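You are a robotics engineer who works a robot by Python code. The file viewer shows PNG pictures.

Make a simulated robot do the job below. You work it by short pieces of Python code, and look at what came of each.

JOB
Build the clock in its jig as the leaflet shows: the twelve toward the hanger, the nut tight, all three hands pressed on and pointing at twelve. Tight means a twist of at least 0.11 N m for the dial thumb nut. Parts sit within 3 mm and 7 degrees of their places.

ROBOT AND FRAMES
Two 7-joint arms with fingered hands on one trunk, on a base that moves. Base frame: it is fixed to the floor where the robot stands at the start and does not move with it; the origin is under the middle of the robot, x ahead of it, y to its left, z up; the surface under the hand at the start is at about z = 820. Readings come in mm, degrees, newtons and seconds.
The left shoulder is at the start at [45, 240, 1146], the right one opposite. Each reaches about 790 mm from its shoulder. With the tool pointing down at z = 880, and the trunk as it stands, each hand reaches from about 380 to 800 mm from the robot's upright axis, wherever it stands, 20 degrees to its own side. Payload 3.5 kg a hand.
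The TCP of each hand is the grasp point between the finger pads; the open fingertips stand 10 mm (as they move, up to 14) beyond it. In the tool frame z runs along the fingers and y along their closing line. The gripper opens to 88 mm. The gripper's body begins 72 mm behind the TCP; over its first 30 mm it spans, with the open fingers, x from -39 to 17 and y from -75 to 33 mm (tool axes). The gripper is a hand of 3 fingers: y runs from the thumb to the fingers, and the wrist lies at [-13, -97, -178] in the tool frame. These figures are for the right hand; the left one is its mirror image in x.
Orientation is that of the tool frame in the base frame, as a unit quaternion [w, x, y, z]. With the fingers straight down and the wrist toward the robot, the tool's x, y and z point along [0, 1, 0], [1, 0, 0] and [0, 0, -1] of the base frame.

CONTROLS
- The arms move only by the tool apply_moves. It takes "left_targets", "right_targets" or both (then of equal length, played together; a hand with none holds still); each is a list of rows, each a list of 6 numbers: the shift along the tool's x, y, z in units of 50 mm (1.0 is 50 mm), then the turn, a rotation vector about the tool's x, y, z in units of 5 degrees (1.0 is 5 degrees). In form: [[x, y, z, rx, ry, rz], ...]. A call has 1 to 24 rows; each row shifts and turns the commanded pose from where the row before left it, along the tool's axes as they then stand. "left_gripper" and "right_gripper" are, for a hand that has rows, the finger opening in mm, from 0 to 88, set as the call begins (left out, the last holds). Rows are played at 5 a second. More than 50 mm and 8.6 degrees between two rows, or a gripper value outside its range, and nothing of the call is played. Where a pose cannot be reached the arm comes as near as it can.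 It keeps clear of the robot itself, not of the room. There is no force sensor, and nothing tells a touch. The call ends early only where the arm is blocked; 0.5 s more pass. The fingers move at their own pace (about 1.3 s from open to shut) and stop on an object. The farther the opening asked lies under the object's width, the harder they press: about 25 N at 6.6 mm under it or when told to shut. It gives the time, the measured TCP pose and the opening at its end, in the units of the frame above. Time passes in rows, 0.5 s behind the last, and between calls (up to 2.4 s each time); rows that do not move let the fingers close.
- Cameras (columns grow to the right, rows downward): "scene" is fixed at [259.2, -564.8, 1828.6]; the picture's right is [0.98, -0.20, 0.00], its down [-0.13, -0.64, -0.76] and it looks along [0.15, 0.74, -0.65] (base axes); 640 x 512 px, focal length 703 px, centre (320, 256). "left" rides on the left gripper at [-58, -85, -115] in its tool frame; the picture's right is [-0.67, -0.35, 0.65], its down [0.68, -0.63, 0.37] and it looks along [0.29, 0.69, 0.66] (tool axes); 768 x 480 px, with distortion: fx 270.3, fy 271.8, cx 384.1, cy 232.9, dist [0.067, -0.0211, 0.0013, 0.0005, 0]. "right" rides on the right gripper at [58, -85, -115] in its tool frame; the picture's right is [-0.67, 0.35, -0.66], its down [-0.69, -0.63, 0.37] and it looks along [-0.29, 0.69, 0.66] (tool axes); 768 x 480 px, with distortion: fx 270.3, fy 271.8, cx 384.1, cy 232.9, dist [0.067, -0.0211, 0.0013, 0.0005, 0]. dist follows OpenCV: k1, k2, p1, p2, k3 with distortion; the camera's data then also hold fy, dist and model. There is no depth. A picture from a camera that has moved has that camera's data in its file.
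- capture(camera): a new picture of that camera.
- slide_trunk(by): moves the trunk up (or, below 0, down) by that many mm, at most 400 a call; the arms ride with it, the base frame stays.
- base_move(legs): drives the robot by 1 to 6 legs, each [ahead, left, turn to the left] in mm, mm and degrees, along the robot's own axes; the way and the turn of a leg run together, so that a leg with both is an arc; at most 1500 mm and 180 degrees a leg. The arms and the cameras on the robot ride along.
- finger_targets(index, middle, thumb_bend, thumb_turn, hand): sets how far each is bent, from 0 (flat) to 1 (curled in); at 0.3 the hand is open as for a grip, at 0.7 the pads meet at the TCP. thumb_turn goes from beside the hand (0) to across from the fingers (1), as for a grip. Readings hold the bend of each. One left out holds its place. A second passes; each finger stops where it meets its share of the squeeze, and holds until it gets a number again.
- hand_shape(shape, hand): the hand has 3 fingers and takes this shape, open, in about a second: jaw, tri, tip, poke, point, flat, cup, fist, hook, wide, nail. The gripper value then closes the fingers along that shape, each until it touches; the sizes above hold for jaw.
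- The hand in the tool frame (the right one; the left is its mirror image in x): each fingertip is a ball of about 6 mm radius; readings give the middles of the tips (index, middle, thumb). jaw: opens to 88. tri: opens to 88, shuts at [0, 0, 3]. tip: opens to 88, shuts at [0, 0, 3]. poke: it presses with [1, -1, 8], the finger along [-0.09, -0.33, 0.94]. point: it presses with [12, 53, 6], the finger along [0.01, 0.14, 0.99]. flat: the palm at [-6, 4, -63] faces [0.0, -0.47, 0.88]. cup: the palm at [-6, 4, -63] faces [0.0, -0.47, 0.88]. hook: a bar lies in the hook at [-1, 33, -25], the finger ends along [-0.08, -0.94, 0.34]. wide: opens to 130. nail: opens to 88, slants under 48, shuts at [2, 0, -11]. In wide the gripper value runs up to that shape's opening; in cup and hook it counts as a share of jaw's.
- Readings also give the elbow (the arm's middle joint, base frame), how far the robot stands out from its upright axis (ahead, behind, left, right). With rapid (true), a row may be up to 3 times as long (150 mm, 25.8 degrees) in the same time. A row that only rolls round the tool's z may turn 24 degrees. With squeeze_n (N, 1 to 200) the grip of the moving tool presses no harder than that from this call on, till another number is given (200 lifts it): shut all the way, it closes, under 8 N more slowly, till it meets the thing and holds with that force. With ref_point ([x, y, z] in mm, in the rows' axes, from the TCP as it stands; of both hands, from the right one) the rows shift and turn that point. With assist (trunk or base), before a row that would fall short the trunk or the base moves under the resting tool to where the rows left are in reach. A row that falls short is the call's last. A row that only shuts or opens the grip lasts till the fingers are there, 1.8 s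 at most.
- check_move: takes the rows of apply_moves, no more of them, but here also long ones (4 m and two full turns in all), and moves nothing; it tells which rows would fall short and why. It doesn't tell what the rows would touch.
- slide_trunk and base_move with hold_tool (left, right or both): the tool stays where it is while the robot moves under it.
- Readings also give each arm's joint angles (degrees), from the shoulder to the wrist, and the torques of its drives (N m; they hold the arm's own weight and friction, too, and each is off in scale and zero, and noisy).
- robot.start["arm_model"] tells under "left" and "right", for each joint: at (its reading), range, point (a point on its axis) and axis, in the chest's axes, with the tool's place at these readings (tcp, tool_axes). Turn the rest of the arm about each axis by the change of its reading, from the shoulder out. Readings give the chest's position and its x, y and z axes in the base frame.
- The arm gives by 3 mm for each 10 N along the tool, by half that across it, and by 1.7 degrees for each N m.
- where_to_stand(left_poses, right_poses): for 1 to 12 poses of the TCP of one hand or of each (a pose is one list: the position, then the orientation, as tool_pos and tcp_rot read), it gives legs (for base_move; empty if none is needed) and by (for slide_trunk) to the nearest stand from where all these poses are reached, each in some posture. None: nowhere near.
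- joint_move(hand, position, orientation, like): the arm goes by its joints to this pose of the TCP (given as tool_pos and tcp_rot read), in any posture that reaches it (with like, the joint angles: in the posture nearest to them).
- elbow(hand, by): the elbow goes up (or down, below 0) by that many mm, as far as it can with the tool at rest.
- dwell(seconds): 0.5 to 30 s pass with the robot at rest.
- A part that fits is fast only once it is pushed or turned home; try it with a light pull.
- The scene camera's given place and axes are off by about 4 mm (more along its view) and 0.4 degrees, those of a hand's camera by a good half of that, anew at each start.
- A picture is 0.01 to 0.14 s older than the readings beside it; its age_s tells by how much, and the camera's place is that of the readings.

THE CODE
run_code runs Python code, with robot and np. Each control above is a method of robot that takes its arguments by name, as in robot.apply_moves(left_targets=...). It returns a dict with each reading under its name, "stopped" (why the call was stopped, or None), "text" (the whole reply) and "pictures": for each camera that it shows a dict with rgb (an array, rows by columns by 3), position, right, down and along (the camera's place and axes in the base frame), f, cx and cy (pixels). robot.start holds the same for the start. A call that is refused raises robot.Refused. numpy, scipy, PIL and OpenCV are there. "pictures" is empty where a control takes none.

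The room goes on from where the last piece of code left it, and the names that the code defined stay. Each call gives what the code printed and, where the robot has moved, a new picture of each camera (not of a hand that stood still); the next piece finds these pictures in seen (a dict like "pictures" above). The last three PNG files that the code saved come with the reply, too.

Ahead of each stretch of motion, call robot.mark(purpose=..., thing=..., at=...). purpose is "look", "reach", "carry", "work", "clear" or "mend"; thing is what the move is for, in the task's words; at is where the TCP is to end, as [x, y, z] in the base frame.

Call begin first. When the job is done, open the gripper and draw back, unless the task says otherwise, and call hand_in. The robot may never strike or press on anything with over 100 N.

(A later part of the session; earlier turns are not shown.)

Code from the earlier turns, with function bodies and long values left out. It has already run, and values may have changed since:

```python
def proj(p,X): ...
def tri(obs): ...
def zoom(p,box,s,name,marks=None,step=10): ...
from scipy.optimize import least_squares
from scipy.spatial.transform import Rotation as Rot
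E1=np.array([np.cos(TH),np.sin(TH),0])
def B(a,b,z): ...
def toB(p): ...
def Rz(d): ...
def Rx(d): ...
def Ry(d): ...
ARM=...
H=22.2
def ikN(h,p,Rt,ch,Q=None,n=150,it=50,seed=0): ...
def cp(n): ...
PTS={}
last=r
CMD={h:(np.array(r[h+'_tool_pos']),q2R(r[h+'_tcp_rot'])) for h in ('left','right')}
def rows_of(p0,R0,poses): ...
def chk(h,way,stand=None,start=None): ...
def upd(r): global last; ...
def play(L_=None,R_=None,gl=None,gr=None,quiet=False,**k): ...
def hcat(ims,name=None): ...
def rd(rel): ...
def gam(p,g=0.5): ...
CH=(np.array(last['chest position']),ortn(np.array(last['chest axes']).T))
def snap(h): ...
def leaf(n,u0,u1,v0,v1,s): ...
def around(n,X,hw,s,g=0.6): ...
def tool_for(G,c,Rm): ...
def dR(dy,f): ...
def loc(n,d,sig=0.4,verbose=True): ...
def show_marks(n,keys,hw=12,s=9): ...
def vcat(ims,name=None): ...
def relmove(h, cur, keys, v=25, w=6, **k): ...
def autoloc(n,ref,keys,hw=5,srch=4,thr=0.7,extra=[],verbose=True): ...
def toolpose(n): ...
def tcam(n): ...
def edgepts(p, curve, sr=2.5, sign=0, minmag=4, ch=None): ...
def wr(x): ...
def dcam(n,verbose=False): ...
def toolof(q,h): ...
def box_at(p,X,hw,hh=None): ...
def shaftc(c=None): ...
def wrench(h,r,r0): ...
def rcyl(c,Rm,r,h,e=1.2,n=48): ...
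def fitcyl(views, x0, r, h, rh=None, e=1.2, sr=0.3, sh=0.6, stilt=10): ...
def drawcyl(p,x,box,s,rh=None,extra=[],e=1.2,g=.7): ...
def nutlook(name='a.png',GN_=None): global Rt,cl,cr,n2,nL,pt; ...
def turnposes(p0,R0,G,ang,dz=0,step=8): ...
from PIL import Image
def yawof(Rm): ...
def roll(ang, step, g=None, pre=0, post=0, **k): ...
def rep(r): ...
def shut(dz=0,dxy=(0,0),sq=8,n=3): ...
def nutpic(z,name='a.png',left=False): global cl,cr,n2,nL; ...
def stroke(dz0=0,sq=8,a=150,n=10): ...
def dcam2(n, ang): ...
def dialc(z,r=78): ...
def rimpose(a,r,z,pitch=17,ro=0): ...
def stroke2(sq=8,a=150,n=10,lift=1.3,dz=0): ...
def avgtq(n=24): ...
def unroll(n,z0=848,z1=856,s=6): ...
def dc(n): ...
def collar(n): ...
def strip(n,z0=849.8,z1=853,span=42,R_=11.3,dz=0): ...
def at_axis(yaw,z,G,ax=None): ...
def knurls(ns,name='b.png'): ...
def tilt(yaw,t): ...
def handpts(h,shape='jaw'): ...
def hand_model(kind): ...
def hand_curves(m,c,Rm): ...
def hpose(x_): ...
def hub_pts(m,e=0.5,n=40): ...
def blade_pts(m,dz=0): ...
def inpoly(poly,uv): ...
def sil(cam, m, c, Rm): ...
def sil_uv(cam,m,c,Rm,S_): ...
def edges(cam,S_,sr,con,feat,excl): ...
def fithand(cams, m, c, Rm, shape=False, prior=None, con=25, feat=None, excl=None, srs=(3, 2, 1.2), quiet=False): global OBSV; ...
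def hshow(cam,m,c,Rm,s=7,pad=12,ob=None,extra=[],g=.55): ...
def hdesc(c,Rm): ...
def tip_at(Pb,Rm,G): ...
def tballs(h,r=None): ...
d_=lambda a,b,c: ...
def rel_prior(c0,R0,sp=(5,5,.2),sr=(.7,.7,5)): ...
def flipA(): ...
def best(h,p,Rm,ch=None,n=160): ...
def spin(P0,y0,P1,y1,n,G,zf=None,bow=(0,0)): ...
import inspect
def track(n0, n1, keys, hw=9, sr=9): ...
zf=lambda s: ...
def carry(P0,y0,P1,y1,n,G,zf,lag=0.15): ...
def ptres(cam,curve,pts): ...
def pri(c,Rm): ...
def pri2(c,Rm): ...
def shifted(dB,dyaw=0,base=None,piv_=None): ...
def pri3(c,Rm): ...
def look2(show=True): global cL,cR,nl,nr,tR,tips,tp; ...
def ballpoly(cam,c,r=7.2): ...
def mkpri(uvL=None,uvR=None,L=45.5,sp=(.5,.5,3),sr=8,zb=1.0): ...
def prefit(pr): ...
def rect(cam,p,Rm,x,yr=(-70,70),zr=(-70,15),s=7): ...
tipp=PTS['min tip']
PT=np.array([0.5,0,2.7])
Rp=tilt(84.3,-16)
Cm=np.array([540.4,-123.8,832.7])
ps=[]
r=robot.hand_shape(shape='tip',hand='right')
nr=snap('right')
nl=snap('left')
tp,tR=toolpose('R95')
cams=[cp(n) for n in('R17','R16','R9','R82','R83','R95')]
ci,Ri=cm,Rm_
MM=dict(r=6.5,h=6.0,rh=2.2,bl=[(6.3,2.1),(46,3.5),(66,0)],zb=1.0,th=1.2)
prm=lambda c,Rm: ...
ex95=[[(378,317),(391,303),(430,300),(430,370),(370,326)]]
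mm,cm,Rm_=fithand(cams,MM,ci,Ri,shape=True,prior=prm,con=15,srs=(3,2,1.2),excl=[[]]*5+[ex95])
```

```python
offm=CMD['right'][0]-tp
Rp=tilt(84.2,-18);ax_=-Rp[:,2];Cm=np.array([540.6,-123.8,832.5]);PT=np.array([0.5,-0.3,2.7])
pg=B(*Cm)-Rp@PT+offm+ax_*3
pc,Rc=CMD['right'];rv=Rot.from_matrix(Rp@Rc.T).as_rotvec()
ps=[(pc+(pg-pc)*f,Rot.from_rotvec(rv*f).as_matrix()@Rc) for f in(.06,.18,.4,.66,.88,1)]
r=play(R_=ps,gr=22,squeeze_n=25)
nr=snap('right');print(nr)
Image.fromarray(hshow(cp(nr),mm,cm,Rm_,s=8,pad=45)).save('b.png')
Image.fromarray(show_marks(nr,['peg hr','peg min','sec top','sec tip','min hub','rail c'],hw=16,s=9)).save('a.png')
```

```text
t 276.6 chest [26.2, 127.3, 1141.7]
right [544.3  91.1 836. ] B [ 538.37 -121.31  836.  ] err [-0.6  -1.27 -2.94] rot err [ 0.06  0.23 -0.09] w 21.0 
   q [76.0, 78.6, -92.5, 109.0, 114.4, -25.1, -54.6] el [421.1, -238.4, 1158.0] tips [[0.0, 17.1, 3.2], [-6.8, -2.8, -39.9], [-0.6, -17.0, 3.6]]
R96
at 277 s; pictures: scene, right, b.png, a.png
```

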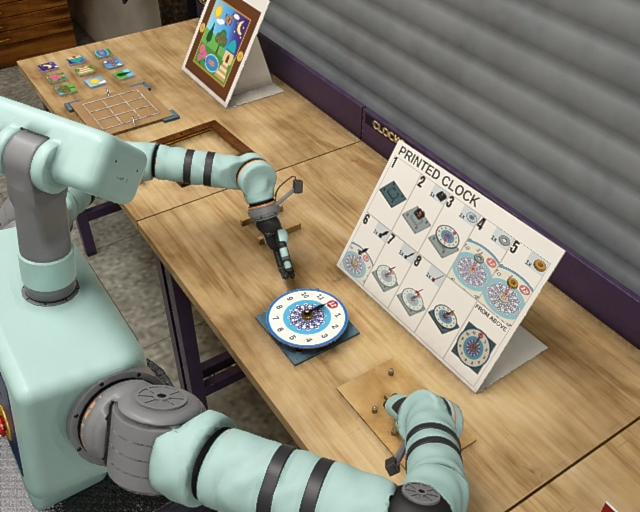

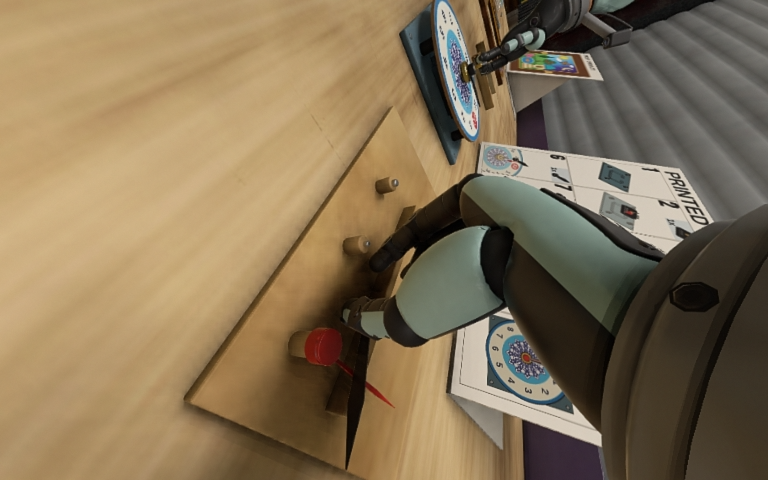

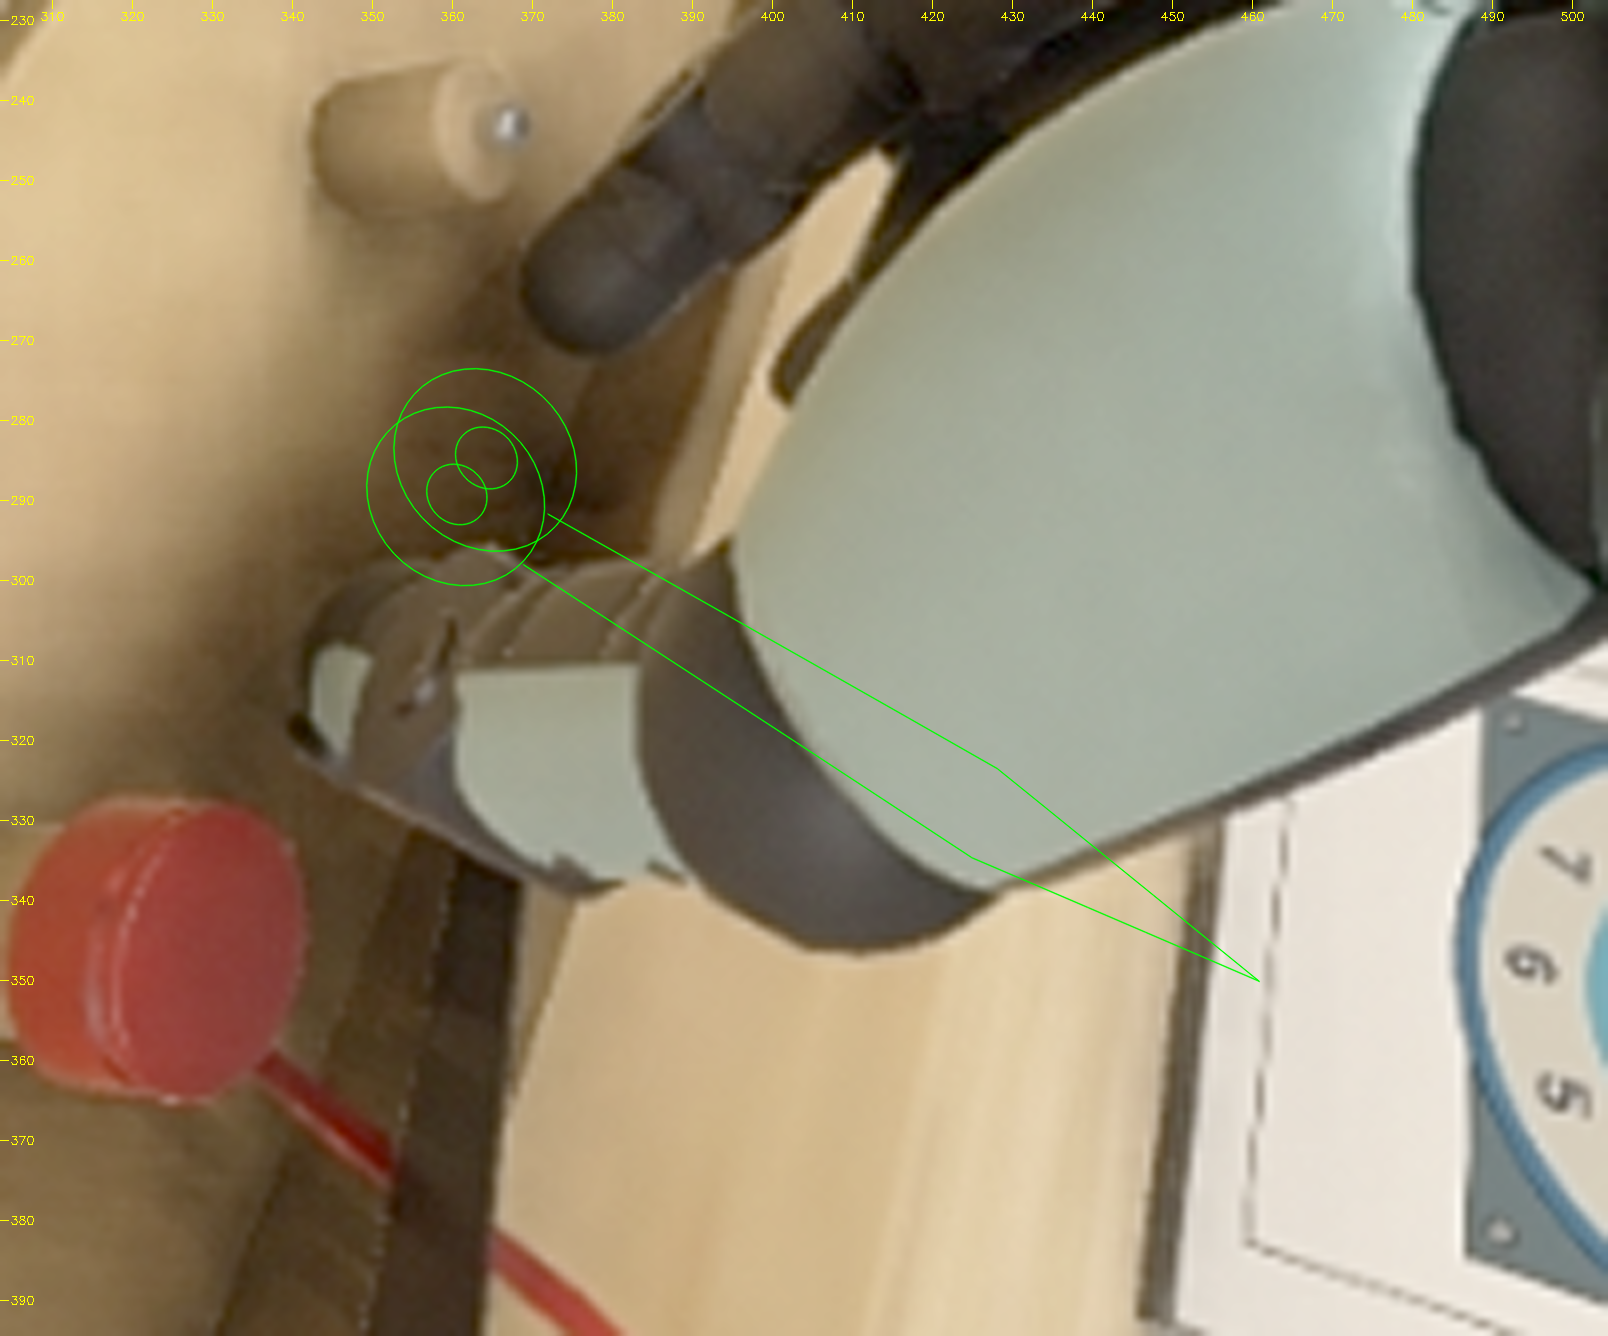

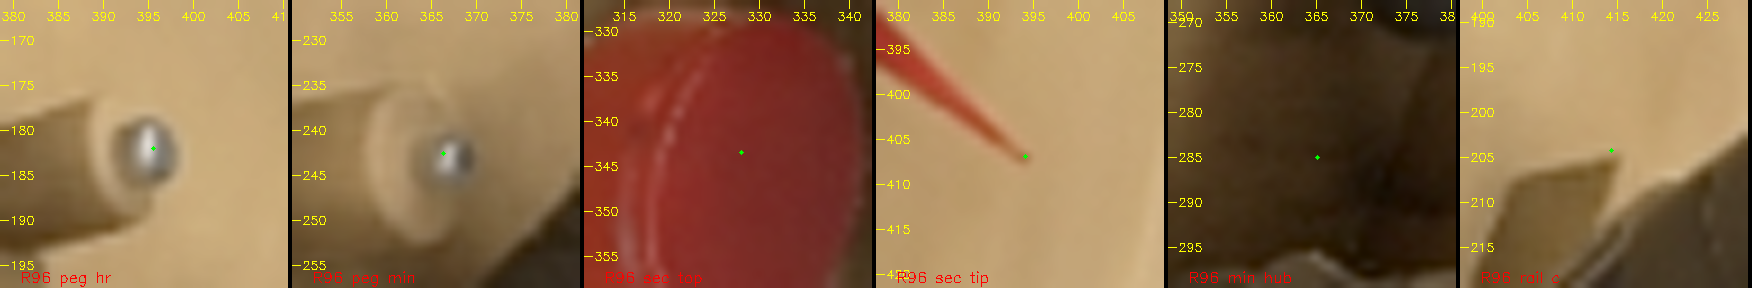

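```python
nl=snap('left');print(nl)
Image.fromarray(zoom(gam(cp(nl),.55),(630,330,768,480),8,None)).save('a.png')
sc=robot.capture(camera='scene')['pictures']['scene'];Image.fromarray(zoom(gam(sc,.7),(360,370,480,490),9,None)).save('b.png')
Image.fromarray(zoom(gam(cp(nr),.45),(280,270,420,480),6,None)).save('c.png')
print(last['text'][-900:])
```

```text
L59
5.3, 2.5]]
left_joint angles: [59.5, 63.5, -57.0, 89.1, -94.5, 78.5, -102.3]
left_joint torques: [11.9, 6.56, 5.91, 1.26, 0.25, -0.03, 0.01]
left_elbow: [79.4, 645.8, 1080.4]
right_tool_pos: [544.3, 91.1, 836.0]
right_tcp_rot: [0.153, -0.14, 0.978, 0.023]
right_gripper_width: 21.0
right_shape: tip
right_bend: [0.6, 0.93, 0.61, 1.0]
right_fingertips: [[0.0, 17.1, 3.2], [-6.8, -2.8, -39.9], [-0.6, -17.0, 3.6]]
right_joint angles: [76.0, 78.6, -92.5, 109.0, 114.4, -25.1, -54.6]
right_joint torques: [10.38, 4.56, 7.21, -0.43, 0.12, 0.09, 0.1]
right_elbow: [421.1, -238.4, 1158.0]
right joints allow a turn about the tool's z of: [10.0, -230.0]
trunk travel left (down, up): [-221.0, 234.0]
robot x, y, heading: [11.0, 123.9, 22.3]
stands out: [591.0, 262.0, 527.0, 563.0]
chest position: [26.2, 127.3, 1141.7]
chest axes: [[0.9141, 0.3769, -0.1497], [-0.3812, 0.9245, 0.0], [0.1385, 0.057, 0.9887]]
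at 277 s; pictures: a.png, b.png, c.png
```

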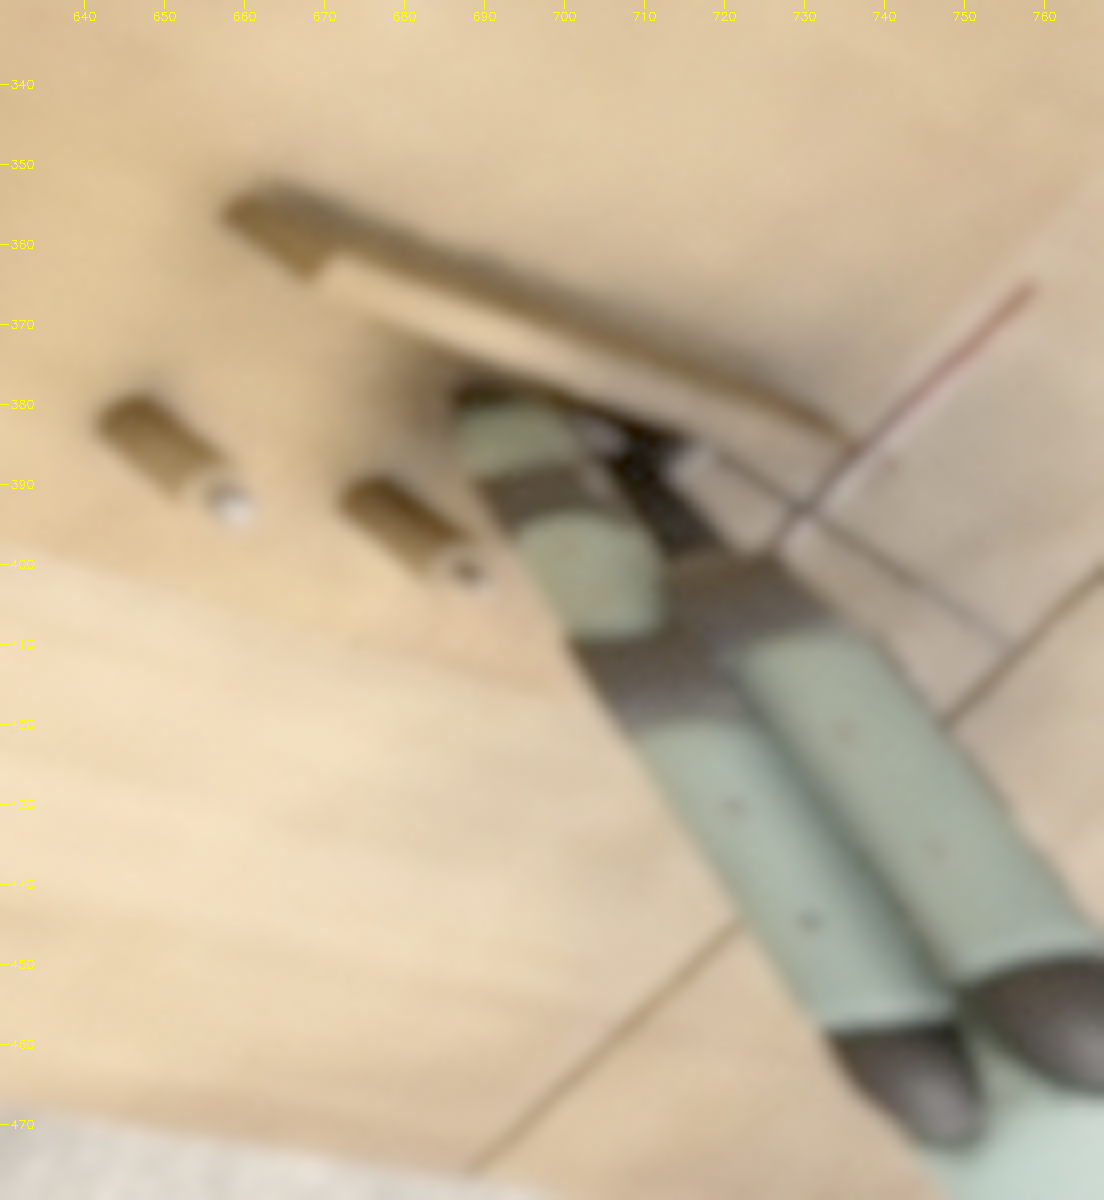

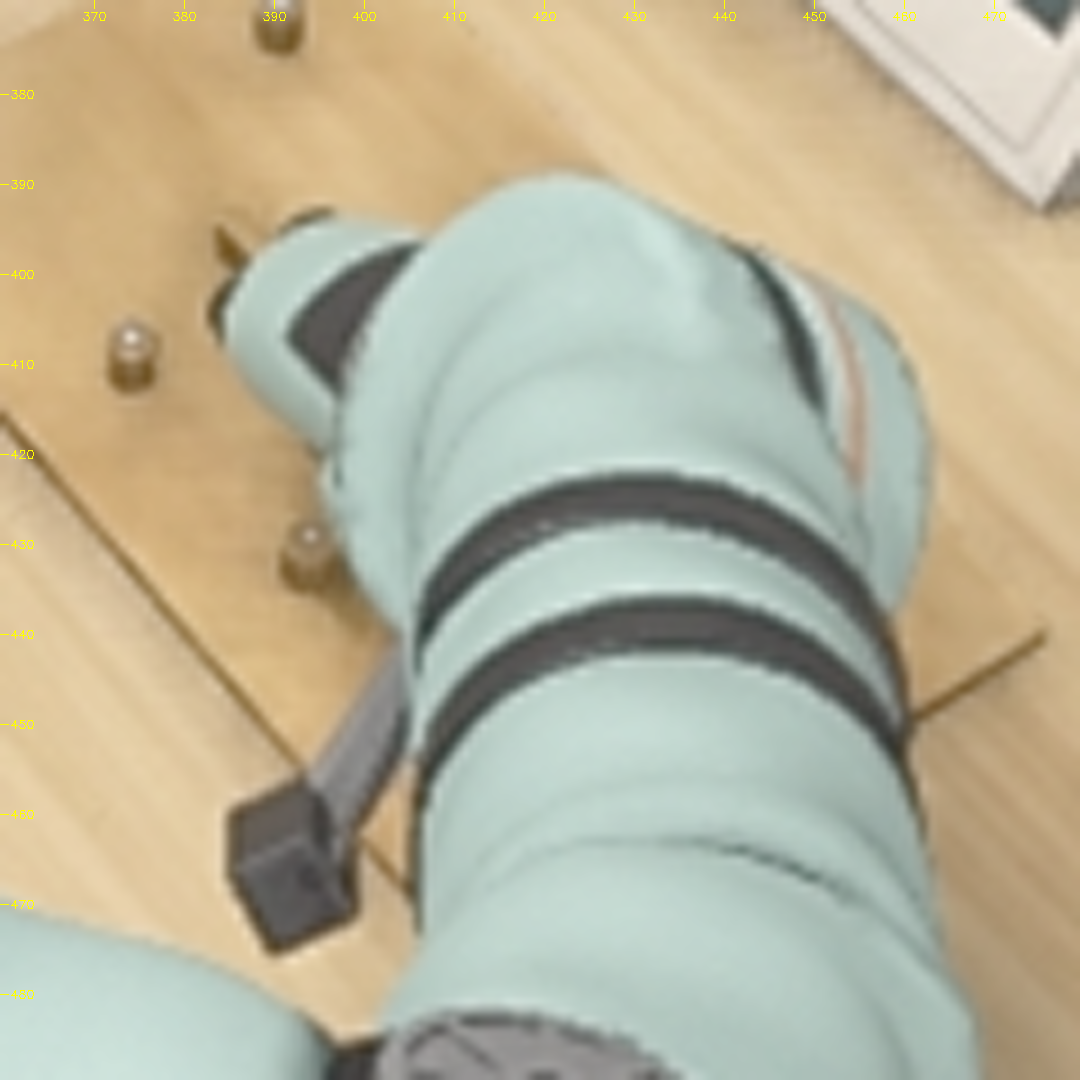

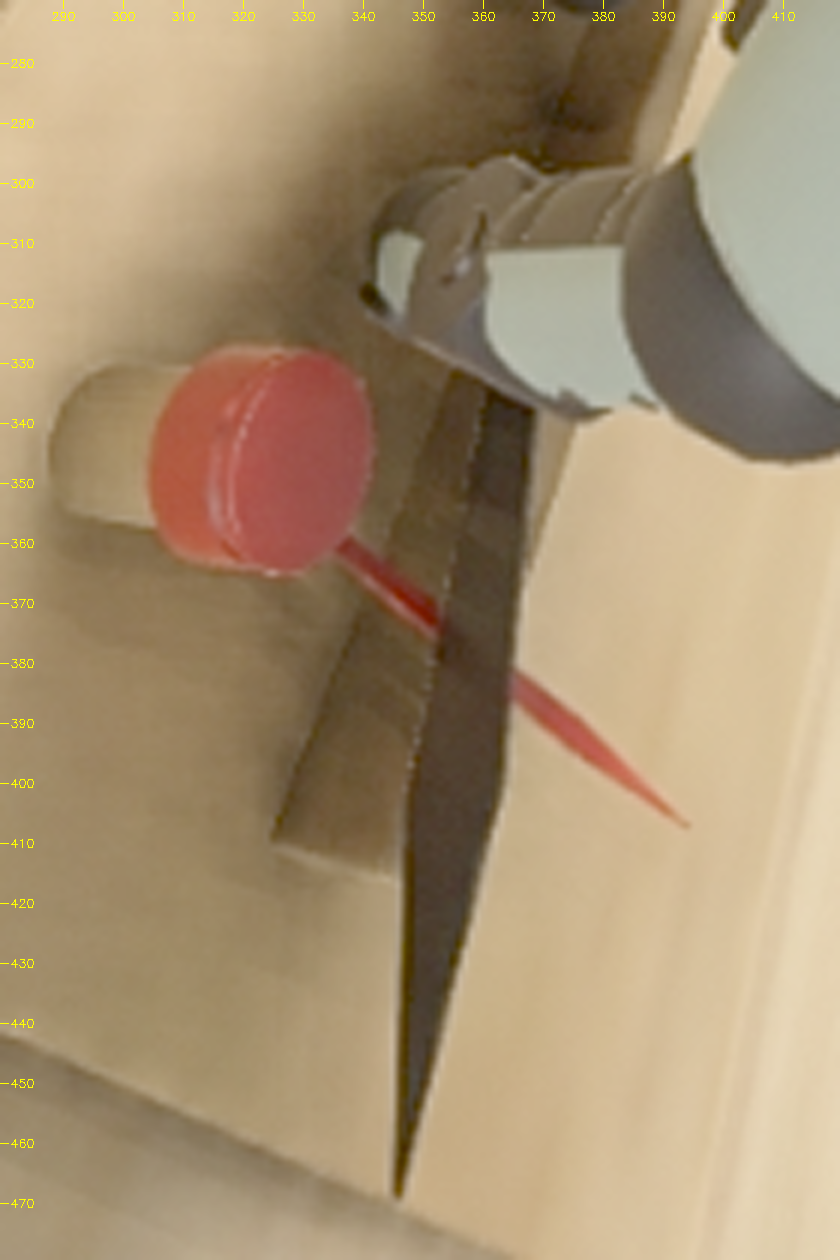

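```python
loc('R96',[('peg hr',(395.6,182.2)),('peg min',(367.4,243.0)),('sec top',(329.8,344.5)),('sec tip',(394.8,407.6)),('rail c',(415.3,204.6))])
tp,tR=toolpose('R96');print('tool',toB(tp),'cmd-true',toB(CMD['right'][0]-tp),np.degrees(Rot.from_matrix(tR@CMD['right'][1].T).as_rotvec()))
tips=np.array(last['right_fingertips'])@tR.T+tp;print([toB(t) for t in tips])
print([(k,proj(cp('L59'),PTS[k])[0].round(1)) for k in('peg washer','peg hr','peg min','sec tip','rail c')])
Image.fromarray(show_marks('L59',['peg washer','peg hr','peg min','sec tip','rail c'],hw=9,s=14)).save('a.png')
X,e=tri([(cp('R96'),345.8,469.8),(cp('L59'),756.8,410.7)]);print(toB(X),e)
```

```text
R96 PE [-0.58 -0.28  0.14 -0.01  0.02  0.02] res [0.7  0.14 0.51 0.34 0.29]
tool [ 538.85 -121.85  836.77] cmd-true [0.56 1.49 2.16] [ 0.02  0.09 -0.05]
[array([ 541.57, -104.94,  833.74]), array([ 532.79, -124.08,  876.83]), array([ 538.79, -138.93,  833.52])]
[('peg washer', array([680.6, 323.6])), ('peg hr', array([658.8, 392.1])), ('peg min', array([688.3, 401. ])), ('sec tip', array([758.4, 364. ])), ('rail c', array([667. , 364.7]))]
[ 543.91 -193.97  854.12] [0.02, 0.02]
at 277 s; pictures: a.png
```

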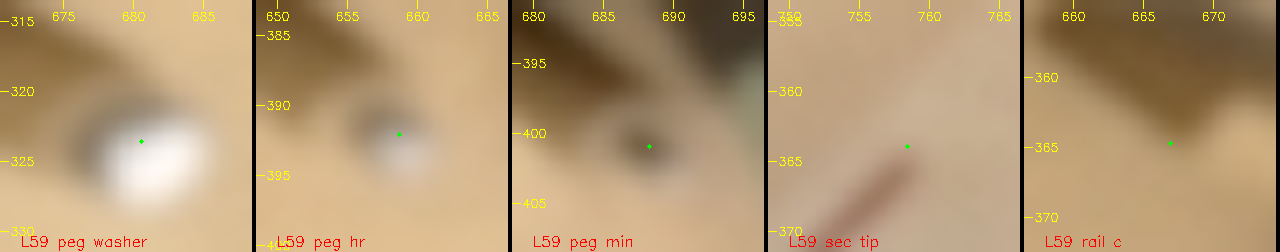

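```python
loc('L59',[('peg washer',(681.0,324.8)),('peg hr',(659.0,393.0)),('peg min',(688.4,401.6)),('sec tip',(759.0,364.8)),('rail c',(667.8,365.0))])
MM=dict(r=6.45,h=6.3,rh=2.2,bl=[(6.3,2.1),(45.4,3.5),(66,0)],zb=0.7,th=1.2)
cR=cp('R96');cL=cp('L59')
Image.fromarray(hcat([zoom(gam(cR,.4),(330,315,385,400),12,None,step=5),zoom(gam(cR,.45),(330,390,385,475),12,None,step=5)])).save('a.png')
Image.fromarray(zoom(gam(cL,.45),(685,370,768,420),20,None,step=5)).save('b.png')
```

```text
L59 PE [-0.1  -0.31  0.11  0.   -0.03 -0.05] res [0.43 0.22 0.33 0.12 0.65]
at 277 s; pictures: a.png, b.png
```

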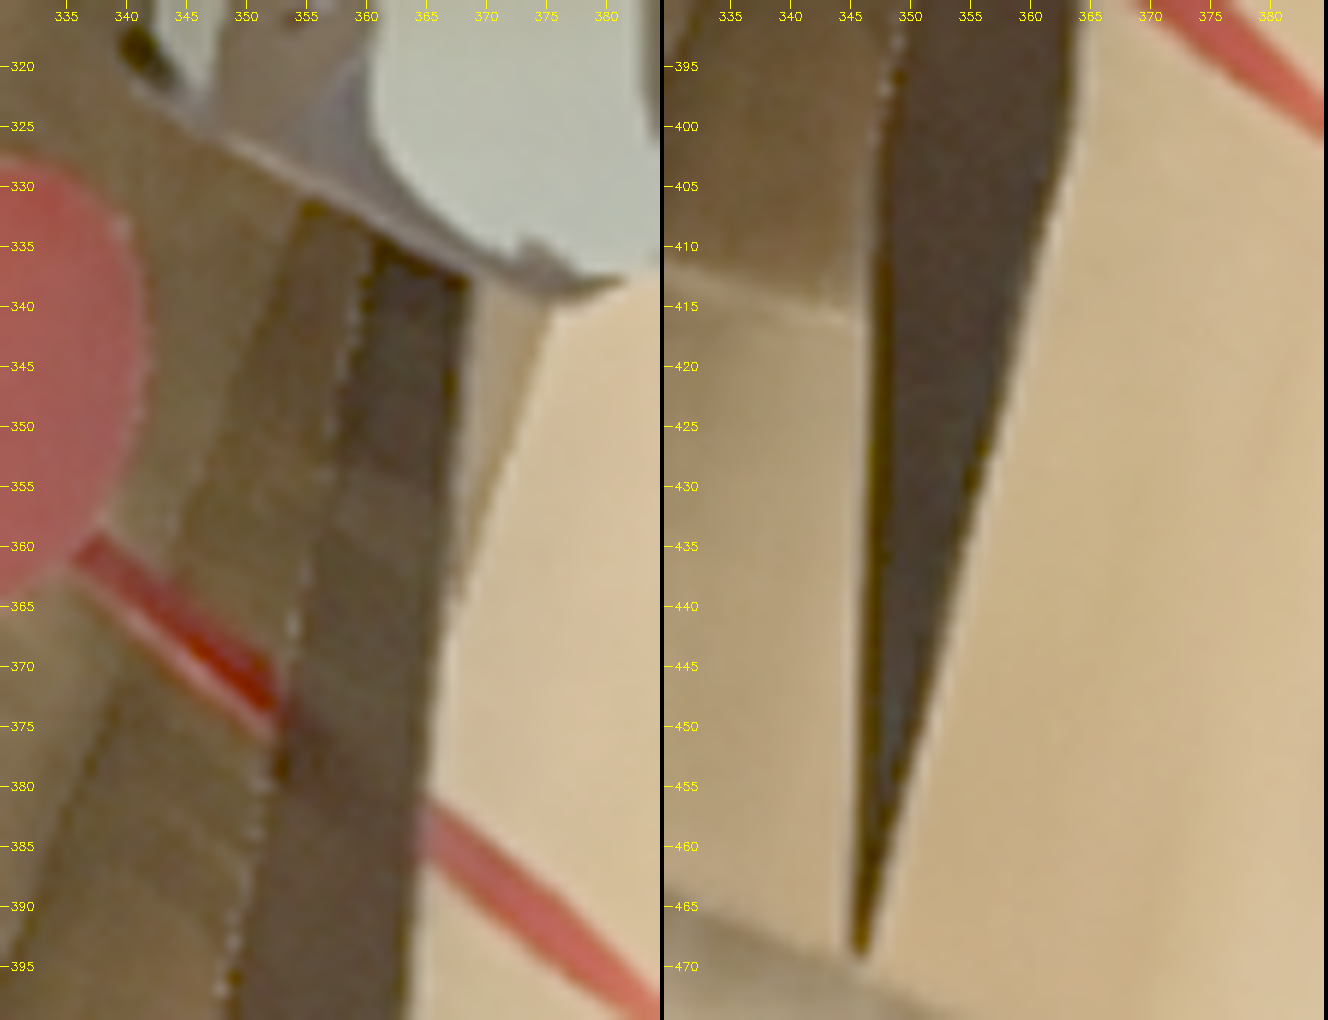

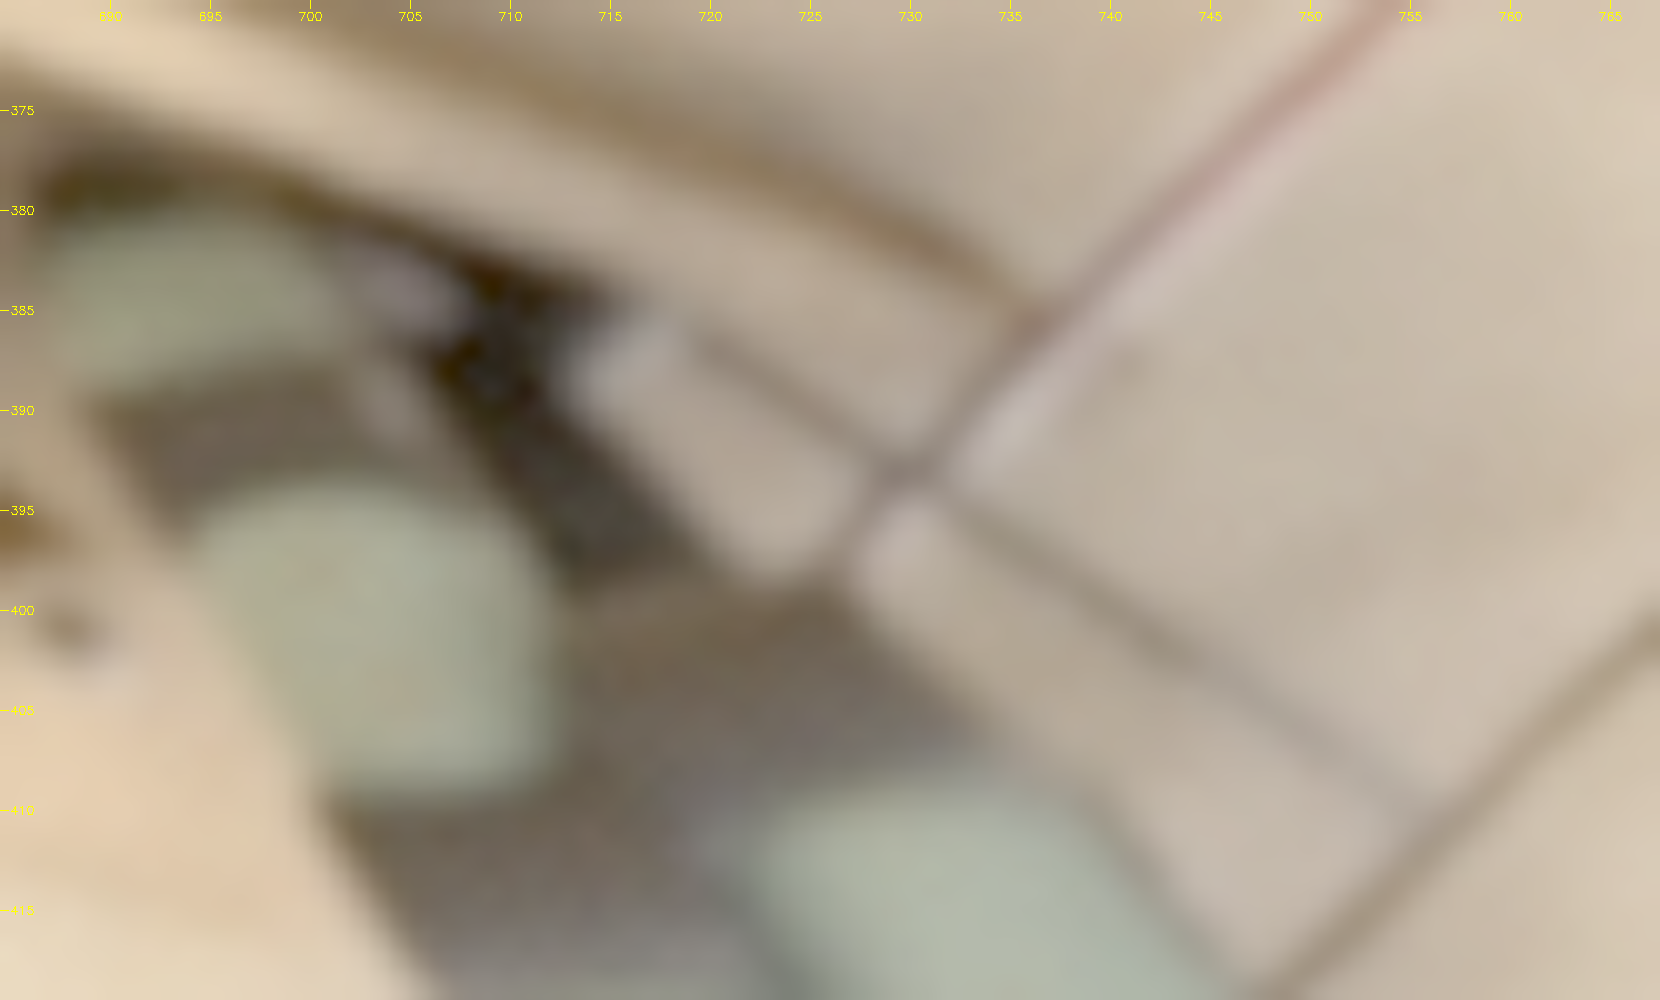

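```python
Lp=np.array([(360.1,338),(355.2,362),(351.4,380),(348.5,394),(346.7,420),(345.9,445)]);Rpn=np.array([(368.5,340),(366.4,370),(363.9,396),(359.3,420),(353.0,445)])
Ln=np.array([(720,387.0),(725,390.1),(737,397.4),(745,402.6),(752,407.4)])
def bl_edge(m,c,Rm,sg): return np.array([(a,sg*b,m['zb']) for a,b in m['bl']])@Rm.T+c
def resb(x):
    c,Rm=hpose(x);o=[]
    e1_,e2_=bl_edge(MM,c,Rm,1),bl_edge(MM,c,Rm,-1)
    def dens(e): return np.vstack([np.linspace(e[0],e[1],8),np.linspace(e[1],e[2],6)[1:]])
    a=np.r_[ptres(cR,dens(e1_),Lp),ptres(cR,dens(e2_),Rpn)];b=np.r_[ptres(cR,dens(e2_),Lp),ptres(cR,dens(e1_),Rpn)]
    o.append((a if (a**2).sum()<(b**2).sum() else b)/.6)
    T=c+Rm@[66,0,MM['zb']];o.append((proj(cR,T)[0]-[345.7,471])/1.0);o.append((proj(cL,T)[0]-[758,411.5])/3)
    o.append(ptres(cL,dens(e1_),Ln)/.6);o.append(ptres(cL,dens(e2_),Ln)/.6)
    return np.concatenate(o)
sols=[]
for roll_ in(-120,-80,-40,0,40,80,120):
    s=least_squares(resb,[547,-134,831,-92,-22,roll_]);c,Rm=hpose(s.x);sols.append((s.cost,c,Rm))
    hp=hub_pts(MM)@Rm.T+c
    print(round(s.cost,1),s.x.round(1),hdesc(c,Rm),'minz %.1f maxe1 %.1f'%(hp[:,2].min(),(hp@E1).max()),'tip',toB(c+Rm@[66,0,.7]).round(1))
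```

```text
2.7 [ 550.5 -132.   832.6  -95.9  -18.7  -99.1] foot [ 550.54 -132.03  832.62] heading -95.9 blade rise 18.7 axis [ 0.98 -0.15 -0.15] minz 825.4 maxe1 558.0 tip [ 544.8 -194.3  853.7]
2.7 [ 550.5 -132.   832.6  -95.9  -18.7  -99.1] foot [ 550.54 -132.03  832.62] heading -95.9 blade rise 18.7 axis [ 0.98 -0.15 -0.15] minz 825.4 maxe1 558.0 tip [ 544.8 -194.3  853.7]
2.7 [ 550.5 -132.   832.6  -95.9  -18.7  -99.1] foot [ 550.54 -132.03  832.62] heading -95.9 blade rise 18.7 axis [ 0.98 -0.15 -0.15] minz 825.4 maxe1 558.0 tip [ 544.8 -194.3  853.7]
2.7 [ 551.9 -132.2  832.4  -95.9  -18.7   80.9] foot [ 551.9  -132.24  832.41] heading -95.9 blade rise 18.7 axis [-0.98  0.15  0.15] minz 826.1 maxe1 553.2 tip [ 544.8 -194.3  853.7]
2.7 [ 551.9 -132.2  832.4  -95.9  -18.7   80.9] foot [ 551.9  -132.24  832.41] heading -95.9 blade rise 18.7 axis [-0.98  0.15  0.15] minz 826.1 maxe1 553.2 tip [ 544.8 -194.3  853.7]
2.7 [ 551.9 -132.2  832.4  -95.9  -18.7   80.9] foot [ 551.9  -132.24  832.41] heading -95.9 blade rise 18.7 axis [-0.98  0.15  0.15] minz 826.1 maxe1 553.2 tip [ 544.8 -194.3  853.7]
2.7 [ 551.9 -132.2  832.4  -95.9  -18.7   80.9] foot [ 551.9  -132.24  832.41] heading -95.9 blade rise 18.7 axis [-0.98  0.15  0.15] minz 826.1 maxe1 553.2 tip [ 544.8 -194.3  853.7]
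at 277 s; pictures: none, as the robot has not moved
```

```python
cw,Rw=hpose([551.9,-132.2,832.4,-95.9,-18.7,80.9])
print(ARM['right']['rng'])
PT=np.array([0.0,0,3.0])
def hold_pose(c,Rm,r_,side,ang):
    # pinch on the blade's flats at radius r_; side=+1: index on the hub's top side; ang: angle from the blade's tip direction to the wrist, toward the part's +y
    y=side*Rm[:,2];z=-(np.cos(np.radians(ang))*Rm[:,0]+np.sin(np.radians(ang))*Rm[:,1]);Rt=np.c_[np.cross(y,z),y,z]
    return c+Rm@[r_,0,.7]-Rt@PT,Rt
for side in(-1,1):
    for ang in (25,45,71):
        p,Rt=hold_pose(cw,Rw,45,side,ang);print('pick',side,ang,'yaw %.0f'%yawof(Rt),best('right',p,Rt),'cam z %.0f'%((p+Rt@[58,-85,-115])[2]))
def shaft_pose(psi,pitch,ang,z=875):
    # the wrist lies toward azimuth psi, raised by pitch
    R_=Rz(H+psi)@Ry(-pitch)@Rz(-ang);return B(538.4,187.2,z),R_
for side,pitches in((-1,(8,20)),(1,(25,))):
    for pitch in pitches:
        for psi in(-45,-70,-90,-120,-150,180,150):
            c,Rm=shaft_pose(psi,pitch,35);p,Rt=hold_pose(c,Rm,45,side,35)
            print(side,pitch,psi,best('right',p,Rt),'wrist',toB(p+Rt@[-13,-97,-178]).round(0))
```

```text
[[ -66.  170.]
 [ -23.  147.]
 [-147.  147.]
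 [   2.  144.]
 [-164.  164.]
 [-164.  164.]
 [-172.  172.]]
pick -1 25 yaw -9 39 [13, 57, -9, 105, 91, -54, 57] ez972             | 38 [77, 86, -107, 106, 59, 5, 91] ez1175 cam z 982
pick -1 45 yaw -9 34 [19, 30, 8, 110, 76, -103, 64] ez889             | 33 [33, 76, -39, 111, -131, 52, -130] ez1072 cam z 990
pick -1 71 yaw -9 31 [27, 20, 3, 113, 60, -129, 65] ez879             | 28 [28, 10, 10, 113, 136, 132, 140] ez868 cam z 976
pick 1 25 yaw 171 23 [81, 49, -112, 39, -141, -135, -143] ez1102      | 28 [78, 50, -105, 39, -68, 136, -62] ez1096 cam z 874
pick 1 45 yaw 171  9 [90, 48, -122, 47, -155, -123, -138] ez1140      | 37 [86, 50, -110, 47, -72, 126, -41] ez1127 cam z 914
pick 1 71 yaw 171  2 [98, 38, -135, 49, -162, -121, -124] ez1161      | 34 [91, 43, -113, 49, -87, 129, -23] ez1138 cam z 951
-1 8 -45 34 [68, 12, -32, 46, 130, -127, 128] ez1009         | 38 [80, 22, -71, 46, -89, 103, -134] ez1066 wrist [ 654.   17. 1002.]
-1 8 -70 34 [63, 35, -56, 83, 125, -80, 138] ez1012          | 61 [69, 39, -67, 83, -87, 70, -86] ez1045 wrist [ 571.  -16. 1002.]
-1 8 -90 30 [92, 46, -103, 102, 125, -20, 142] ez1152        | 42 [51, 36, -48, 102, -122, 71, -52] ez969 wrist [ 500.  -15. 1002.]
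-1 8 -120 26 [44, 30, -52, 118, 58, -77, -141] ez930          |  4 [66, 41, -76, 118, -160, 58, 27] ez1031 wrist [ 404.   32. 1002.]
-1 8 -150 29 [35, 7, -53, 115, 32, -105, -109] ez875          | 23 [28, 0, -47, 115, 141, 104, -5] ez859 wrist [ 344.  120. 1002.]
-1 8 180 28 [92, 5, -93, 96, 74, -114, -25] ez1091           | 21 [67, 2, -74, 96, 143, 131, 45] ez979 wrist [ 336.  226. 1002.]
-1 8 150 10 [96, -13, -92, 60, 94, -121, -11] ez1094         |  9 [104, -14, -100, 60, -153, 113, 94] ez1121 wrist [ 383.  322. 1002.]
-1 20 -45 37 [69, 16, -39, 59, 125, -123, 135] ez1017         | 50 [88, 27, -84, 59, -82, 90, -120] ez1112 wrist [ 632.   39. 1041.]
-1 20 -70 29 [81, 40, -77, 87, 127, -68, 143] ez1098          | 57 [72, 37, -64, 87, -105, 80, -76] ez1054 wrist [ 561.   13. 1041.]
-1 20 -90 11 [116, 36, -126, 103, 153, -15, 129] ez1250       | 41 [70, 41, -66, 103, -116, 68, -38] ez1054 wrist [ 500.   16. 1041.]
-1 20 -120 29 [44, 19, -43, 115, 72, -106, -136] ez916         | 23 [101, 38, -105, 116, -141, 44, 50] ez1187 wrist [ 419.   58. 1041.]
-1 20 -150 32 [50, 10, -54, 112, 60, -121, -91] ez923          | 16 [114, 20, -111, 112, -148, 62, 92] ez1226 wrist [ 371.  135. 1041.]
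-1 20 180 31 [95, 8, -89, 95, 84, -105, -35] ez1116           | 26 [122, 3, -112, 94, -127, 71, 107] ez1234 wrist [ 367.  226. 1041.]
-1 20 150 16 [102, -7, -91, 64, 102, -111, -18] ez1126        | 16 [103, -7, -92, 64, -148, 109, 91] ez1131 wrist [ 409.  306. 1041.]
1 25 -45 --                                                  | -- wrist [698.  10. 880.]
1 25 -70 43 [78, 27, -103, 51, -121, -97, -101] ez1047       | 49 [71, 27, -87, 51, -14, 94, 28] ez1022 wrist [608. -41. 880.]
1 25 -90 38 [71, 40, -96, 81, -123, -62, -134] ez1045        | 63 [63, 40, -83, 81, 11, 57, 23] ez1015 wrist [526. -51. 880.]
1 25 -120 40 [18, 17, -35, 104, 120, -19, -88] ez853          | 40 [21, 22, -40, 104, -50, 13, 70] ez863 wrist [408. -13. 880.]
1 25 -150 37 [21, 14, -56, 107, -66, -41, 98] ez851           | 37 [20, 14, -56, 107, 93, 39, -103] ez849 wrist [326.  79. 880.]
1 25 180 26 [54, 3, -86, 89, -14, -125, 136] ez923           | 26 [54, 3, -87, 89, 78, 126, -132] ez924 wrist [300. 200. 880.]
1 25 150 --                                                  | -- wrist [339. 317. 880.]
at 277 s; pictures: none, as the robot has not moved
```

```python
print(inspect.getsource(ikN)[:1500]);
def fam(p,Rt,sg=-1):
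    Q,err,pts=ikN('right',p,Rt,CH,n=300,it=60);ok=(err<1)&(np.sign(Q[:,5])==sg)&(Q[:,2]<60);Q=Q[ok];ez=pts[ok][:,3,2];o=np.argsort(ez);lastz=-1e9
    for i in o:
        if ez[i]>lastz+45: print('   ez %.0f'%ez[i],np.round(Q[i]).astype(int).tolist());lastz=ez[i]
Rw2=Rw@Rx(4)
for ang in(35,45,55):
    p,Rt=hold_pose(cw,Rw2,47,-1,ang);print('pick',ang,toB(Rt[:,1]).round(2));fam(p,Rt)
for psi in(-55,-65):
    c,Rm=shaft_pose(psi,12,45);p,Rt=hold_pose(c,Rm,47,-1,45);print('shaft',psi);fam(p,Rt)
```

```text
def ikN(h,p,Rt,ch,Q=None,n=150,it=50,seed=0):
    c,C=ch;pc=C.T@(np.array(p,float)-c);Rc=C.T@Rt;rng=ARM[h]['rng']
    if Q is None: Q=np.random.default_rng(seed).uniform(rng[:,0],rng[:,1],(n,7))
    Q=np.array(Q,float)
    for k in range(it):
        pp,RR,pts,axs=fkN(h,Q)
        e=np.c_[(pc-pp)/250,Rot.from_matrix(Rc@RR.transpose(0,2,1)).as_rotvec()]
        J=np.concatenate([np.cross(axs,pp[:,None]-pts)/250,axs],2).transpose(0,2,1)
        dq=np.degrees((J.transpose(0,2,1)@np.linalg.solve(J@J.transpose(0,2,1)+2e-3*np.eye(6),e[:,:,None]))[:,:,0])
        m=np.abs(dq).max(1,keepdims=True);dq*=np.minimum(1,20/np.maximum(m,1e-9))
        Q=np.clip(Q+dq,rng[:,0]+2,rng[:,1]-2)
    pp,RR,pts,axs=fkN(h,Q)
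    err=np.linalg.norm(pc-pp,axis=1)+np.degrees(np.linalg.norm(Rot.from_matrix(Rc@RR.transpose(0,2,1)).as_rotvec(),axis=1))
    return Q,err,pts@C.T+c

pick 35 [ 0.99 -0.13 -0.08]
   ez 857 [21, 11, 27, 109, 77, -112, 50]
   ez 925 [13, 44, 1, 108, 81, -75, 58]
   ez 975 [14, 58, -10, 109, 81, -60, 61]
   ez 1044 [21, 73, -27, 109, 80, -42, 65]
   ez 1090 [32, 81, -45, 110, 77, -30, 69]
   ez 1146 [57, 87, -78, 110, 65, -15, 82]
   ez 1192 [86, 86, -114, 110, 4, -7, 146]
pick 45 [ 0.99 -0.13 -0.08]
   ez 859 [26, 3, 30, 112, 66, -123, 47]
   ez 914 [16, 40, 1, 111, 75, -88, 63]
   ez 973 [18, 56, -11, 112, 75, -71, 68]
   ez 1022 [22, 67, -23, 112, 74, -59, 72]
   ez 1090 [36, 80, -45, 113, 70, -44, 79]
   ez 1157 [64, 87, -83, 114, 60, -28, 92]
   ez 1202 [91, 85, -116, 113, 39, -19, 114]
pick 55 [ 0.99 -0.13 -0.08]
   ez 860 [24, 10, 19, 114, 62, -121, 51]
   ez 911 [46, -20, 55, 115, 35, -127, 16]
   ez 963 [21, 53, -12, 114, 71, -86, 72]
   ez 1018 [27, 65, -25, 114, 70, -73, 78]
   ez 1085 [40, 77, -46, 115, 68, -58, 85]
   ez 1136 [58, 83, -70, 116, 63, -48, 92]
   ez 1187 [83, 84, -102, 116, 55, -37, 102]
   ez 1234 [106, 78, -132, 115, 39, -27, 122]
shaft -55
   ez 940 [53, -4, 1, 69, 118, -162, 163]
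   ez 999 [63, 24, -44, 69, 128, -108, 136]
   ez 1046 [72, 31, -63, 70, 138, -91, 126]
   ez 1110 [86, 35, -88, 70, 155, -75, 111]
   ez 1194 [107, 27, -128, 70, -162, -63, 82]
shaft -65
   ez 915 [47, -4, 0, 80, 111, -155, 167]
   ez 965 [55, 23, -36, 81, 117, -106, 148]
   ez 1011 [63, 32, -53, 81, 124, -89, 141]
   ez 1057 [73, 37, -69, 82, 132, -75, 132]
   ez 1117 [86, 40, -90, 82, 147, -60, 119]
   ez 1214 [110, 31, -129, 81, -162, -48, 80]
at 277 s; pictures: none, as the robot has not moved
```

```python
ANG=50
pk,Rk=hold_pose(cw,Rw2,47,-1,ANG)
pc,Rc=CMD['right'];offm=pc-tp
pre=pk-Rk[:,2]*34+offm
def simq(ps,q=None):
    q=np.array(last['right_joint angles'] if q is None else q,float)
    for p,Rm in ps:
        Q,err,pts=ikN('right',p,Rm,CH,Q=[q],it=40);q=Q[0];print('  ',np.round(q).astype(int).tolist(),'%.1f'%err[0],'ez %.0f'%pts[0,3,2])
    return q
p1=pc+d_(-2,0,0)-Rc[:,2]*8;p2=pc+d_(-2,0,0)-Rc[:,2]*26;p3=pc+d_(0,-2,0)-Rc[:,2]*46
def tiltv(Rm):
    y=yawof(Rm);u=-Rm[:,2];a=np.cross([0,0,1.],u);a=a/max(np.linalg.norm(a),1e-9)*np.arccos(np.clip(u[2],-1,1));R0=Rot.from_rotvec(-a).as_matrix()@Rm;return yawof(R0),a
(y0,a0),(y1,a1)=tiltv(Rc),tiltv(Rk);print(y0,y1)
ps=[(p1,Rc),(p2,Rc)];n=13
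for i in range(1,n+1):
    s=i/n;e=s;a=a0*(1-min(1,s*1.8))+a1*np.clip((s-.3)/.7,0,1)
    P_=(1-s)**2*p2+2*s*(1-s)*(p3+[0,0,22])+s*s*pre
    ps.append((P_,Rot.from_rotvec(a).as_matrix()@rd(y0+(y1-y0)*e)))
print([toB(p).round(0).tolist() for p,_ in ps]);print(np.linalg.norm(np.array(rows_of(pc,Rc,ps))[:,3:],axis=1).max()*5)
simq(ps);chk('right',ps+[(pk+offm,Rk)])
```

```text
84.19999999999999 -8.44480703727541
[[535.0, -120.0, 847.0], [529.0, -120.0, 864.0], [529.0, -120.0, 870.0], [529.0, -122.0, 875.0], [529.0, -124.0, 879.0], [529.0, -127.0, 883.0], [530.0, -130.0, 886.0], [531.0, -135.0, 888.0], [533.0, -140.0, 890.0], [535.0, -146.0, 891.0], [537.0, -153.0, 891.0], [539.0, -161.0, 890.0], [542.0, -169.0, 889.0], [545.0, -179.0, 887.0], [548.0, -189.0, 884.0]]
8.201878092643316
   [78, 79, -93, 110, 113, -25, -52] 0.0 ez 1164
   [80, 81, -94, 113, 112, -26, -49] 0.0 ez 1175
   [82, 82, -96, 114, 108, -24, -39] 0.0 ez 1182
   [85, 83, -99, 116, 101, -21, -26] 0.0 ez 1190
   [87, 84, -102, 117, 92, -20, -10] 0.0 ez 1197
   [88, 84, -102, 118, 84, -21, 6] 0.0 ez 1200
   [87, 85, -101, 118, 82, -21, 15] 0.0 ez 1200
   [87, 86, -100, 118, 80, -22, 24] 0.0 ez 1200
   [86, 87, -100, 117, 80, -23, 33] 0.0 ez 1200
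   [84, 88, -98, 118, 74, -24, 45] 0.0 ez 1198
   [82, 89, -96, 118, 69, -26, 57] 0.0 ez 1196
   [80, 89, -94, 119, 66, -28, 68] 0.0 ez 1193
   [79, 90, -93, 118, 65, -30, 76] 0.0 ez 1192
   [78, 90, -92, 117, 65, -32, 83] 0.0 ez 1191
   [78, 90, -92, 116, 67, -34, 89] 0.0 ez 1190
every row is in reach
right fingertips at the last pose, as now bent (base frame): [[589.0, 48.0, 847.0], [578.0, 22.0, 886.0], [556.0, 39.0, 850.0]]
at 277 s; pictures: scene
```

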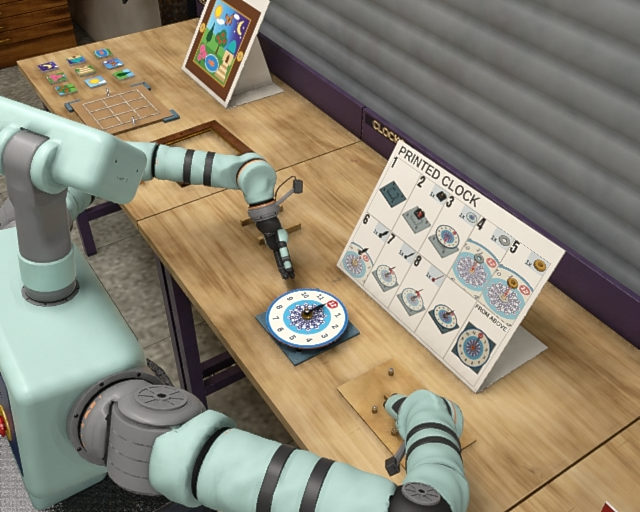

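```python
robot.mark(purpose='mend',thing='minute hand (take it by the blade)',at=pk.tolist())
r=play(R_=ps)
nr=snap('right');nl=snap('left');print(nr,nl)
Image.fromarray(gam(cp(nr),.6)['rgb']).resize((1536,960),Image.BICUBIC).save('a.png')
Image.fromarray(hshow(cp(nr),MM,cw,Rw,s=8,pad=25)).save('b.png')
Image.fromarray(hshow(cp(nl),MM,cw,Rw,s=12,pad=18)).save('c.png')
```

```text
t 280.1 chest [25.0, 127.3, 1148.0]
right [578.6  29.2 881.7] B [ 546.74 -191.58  881.7 ] err [-0.31 -3.38 -2.36] rot err [ 0.16  0.07 -0.44] w 21.1 
   q [73.5, 90.2, -88.2, 115.7, 67.6, -33.9, 87.7] el [378.9, -280.9, 1189.9] tips [[0.0, 17.1, 3.2], [-6.8, -2.8, -39.9], [-0.6, -17.0, 3.6]]
R97 L60
at 280 s; pictures: scene, right, a.png, b.png, c.png
```

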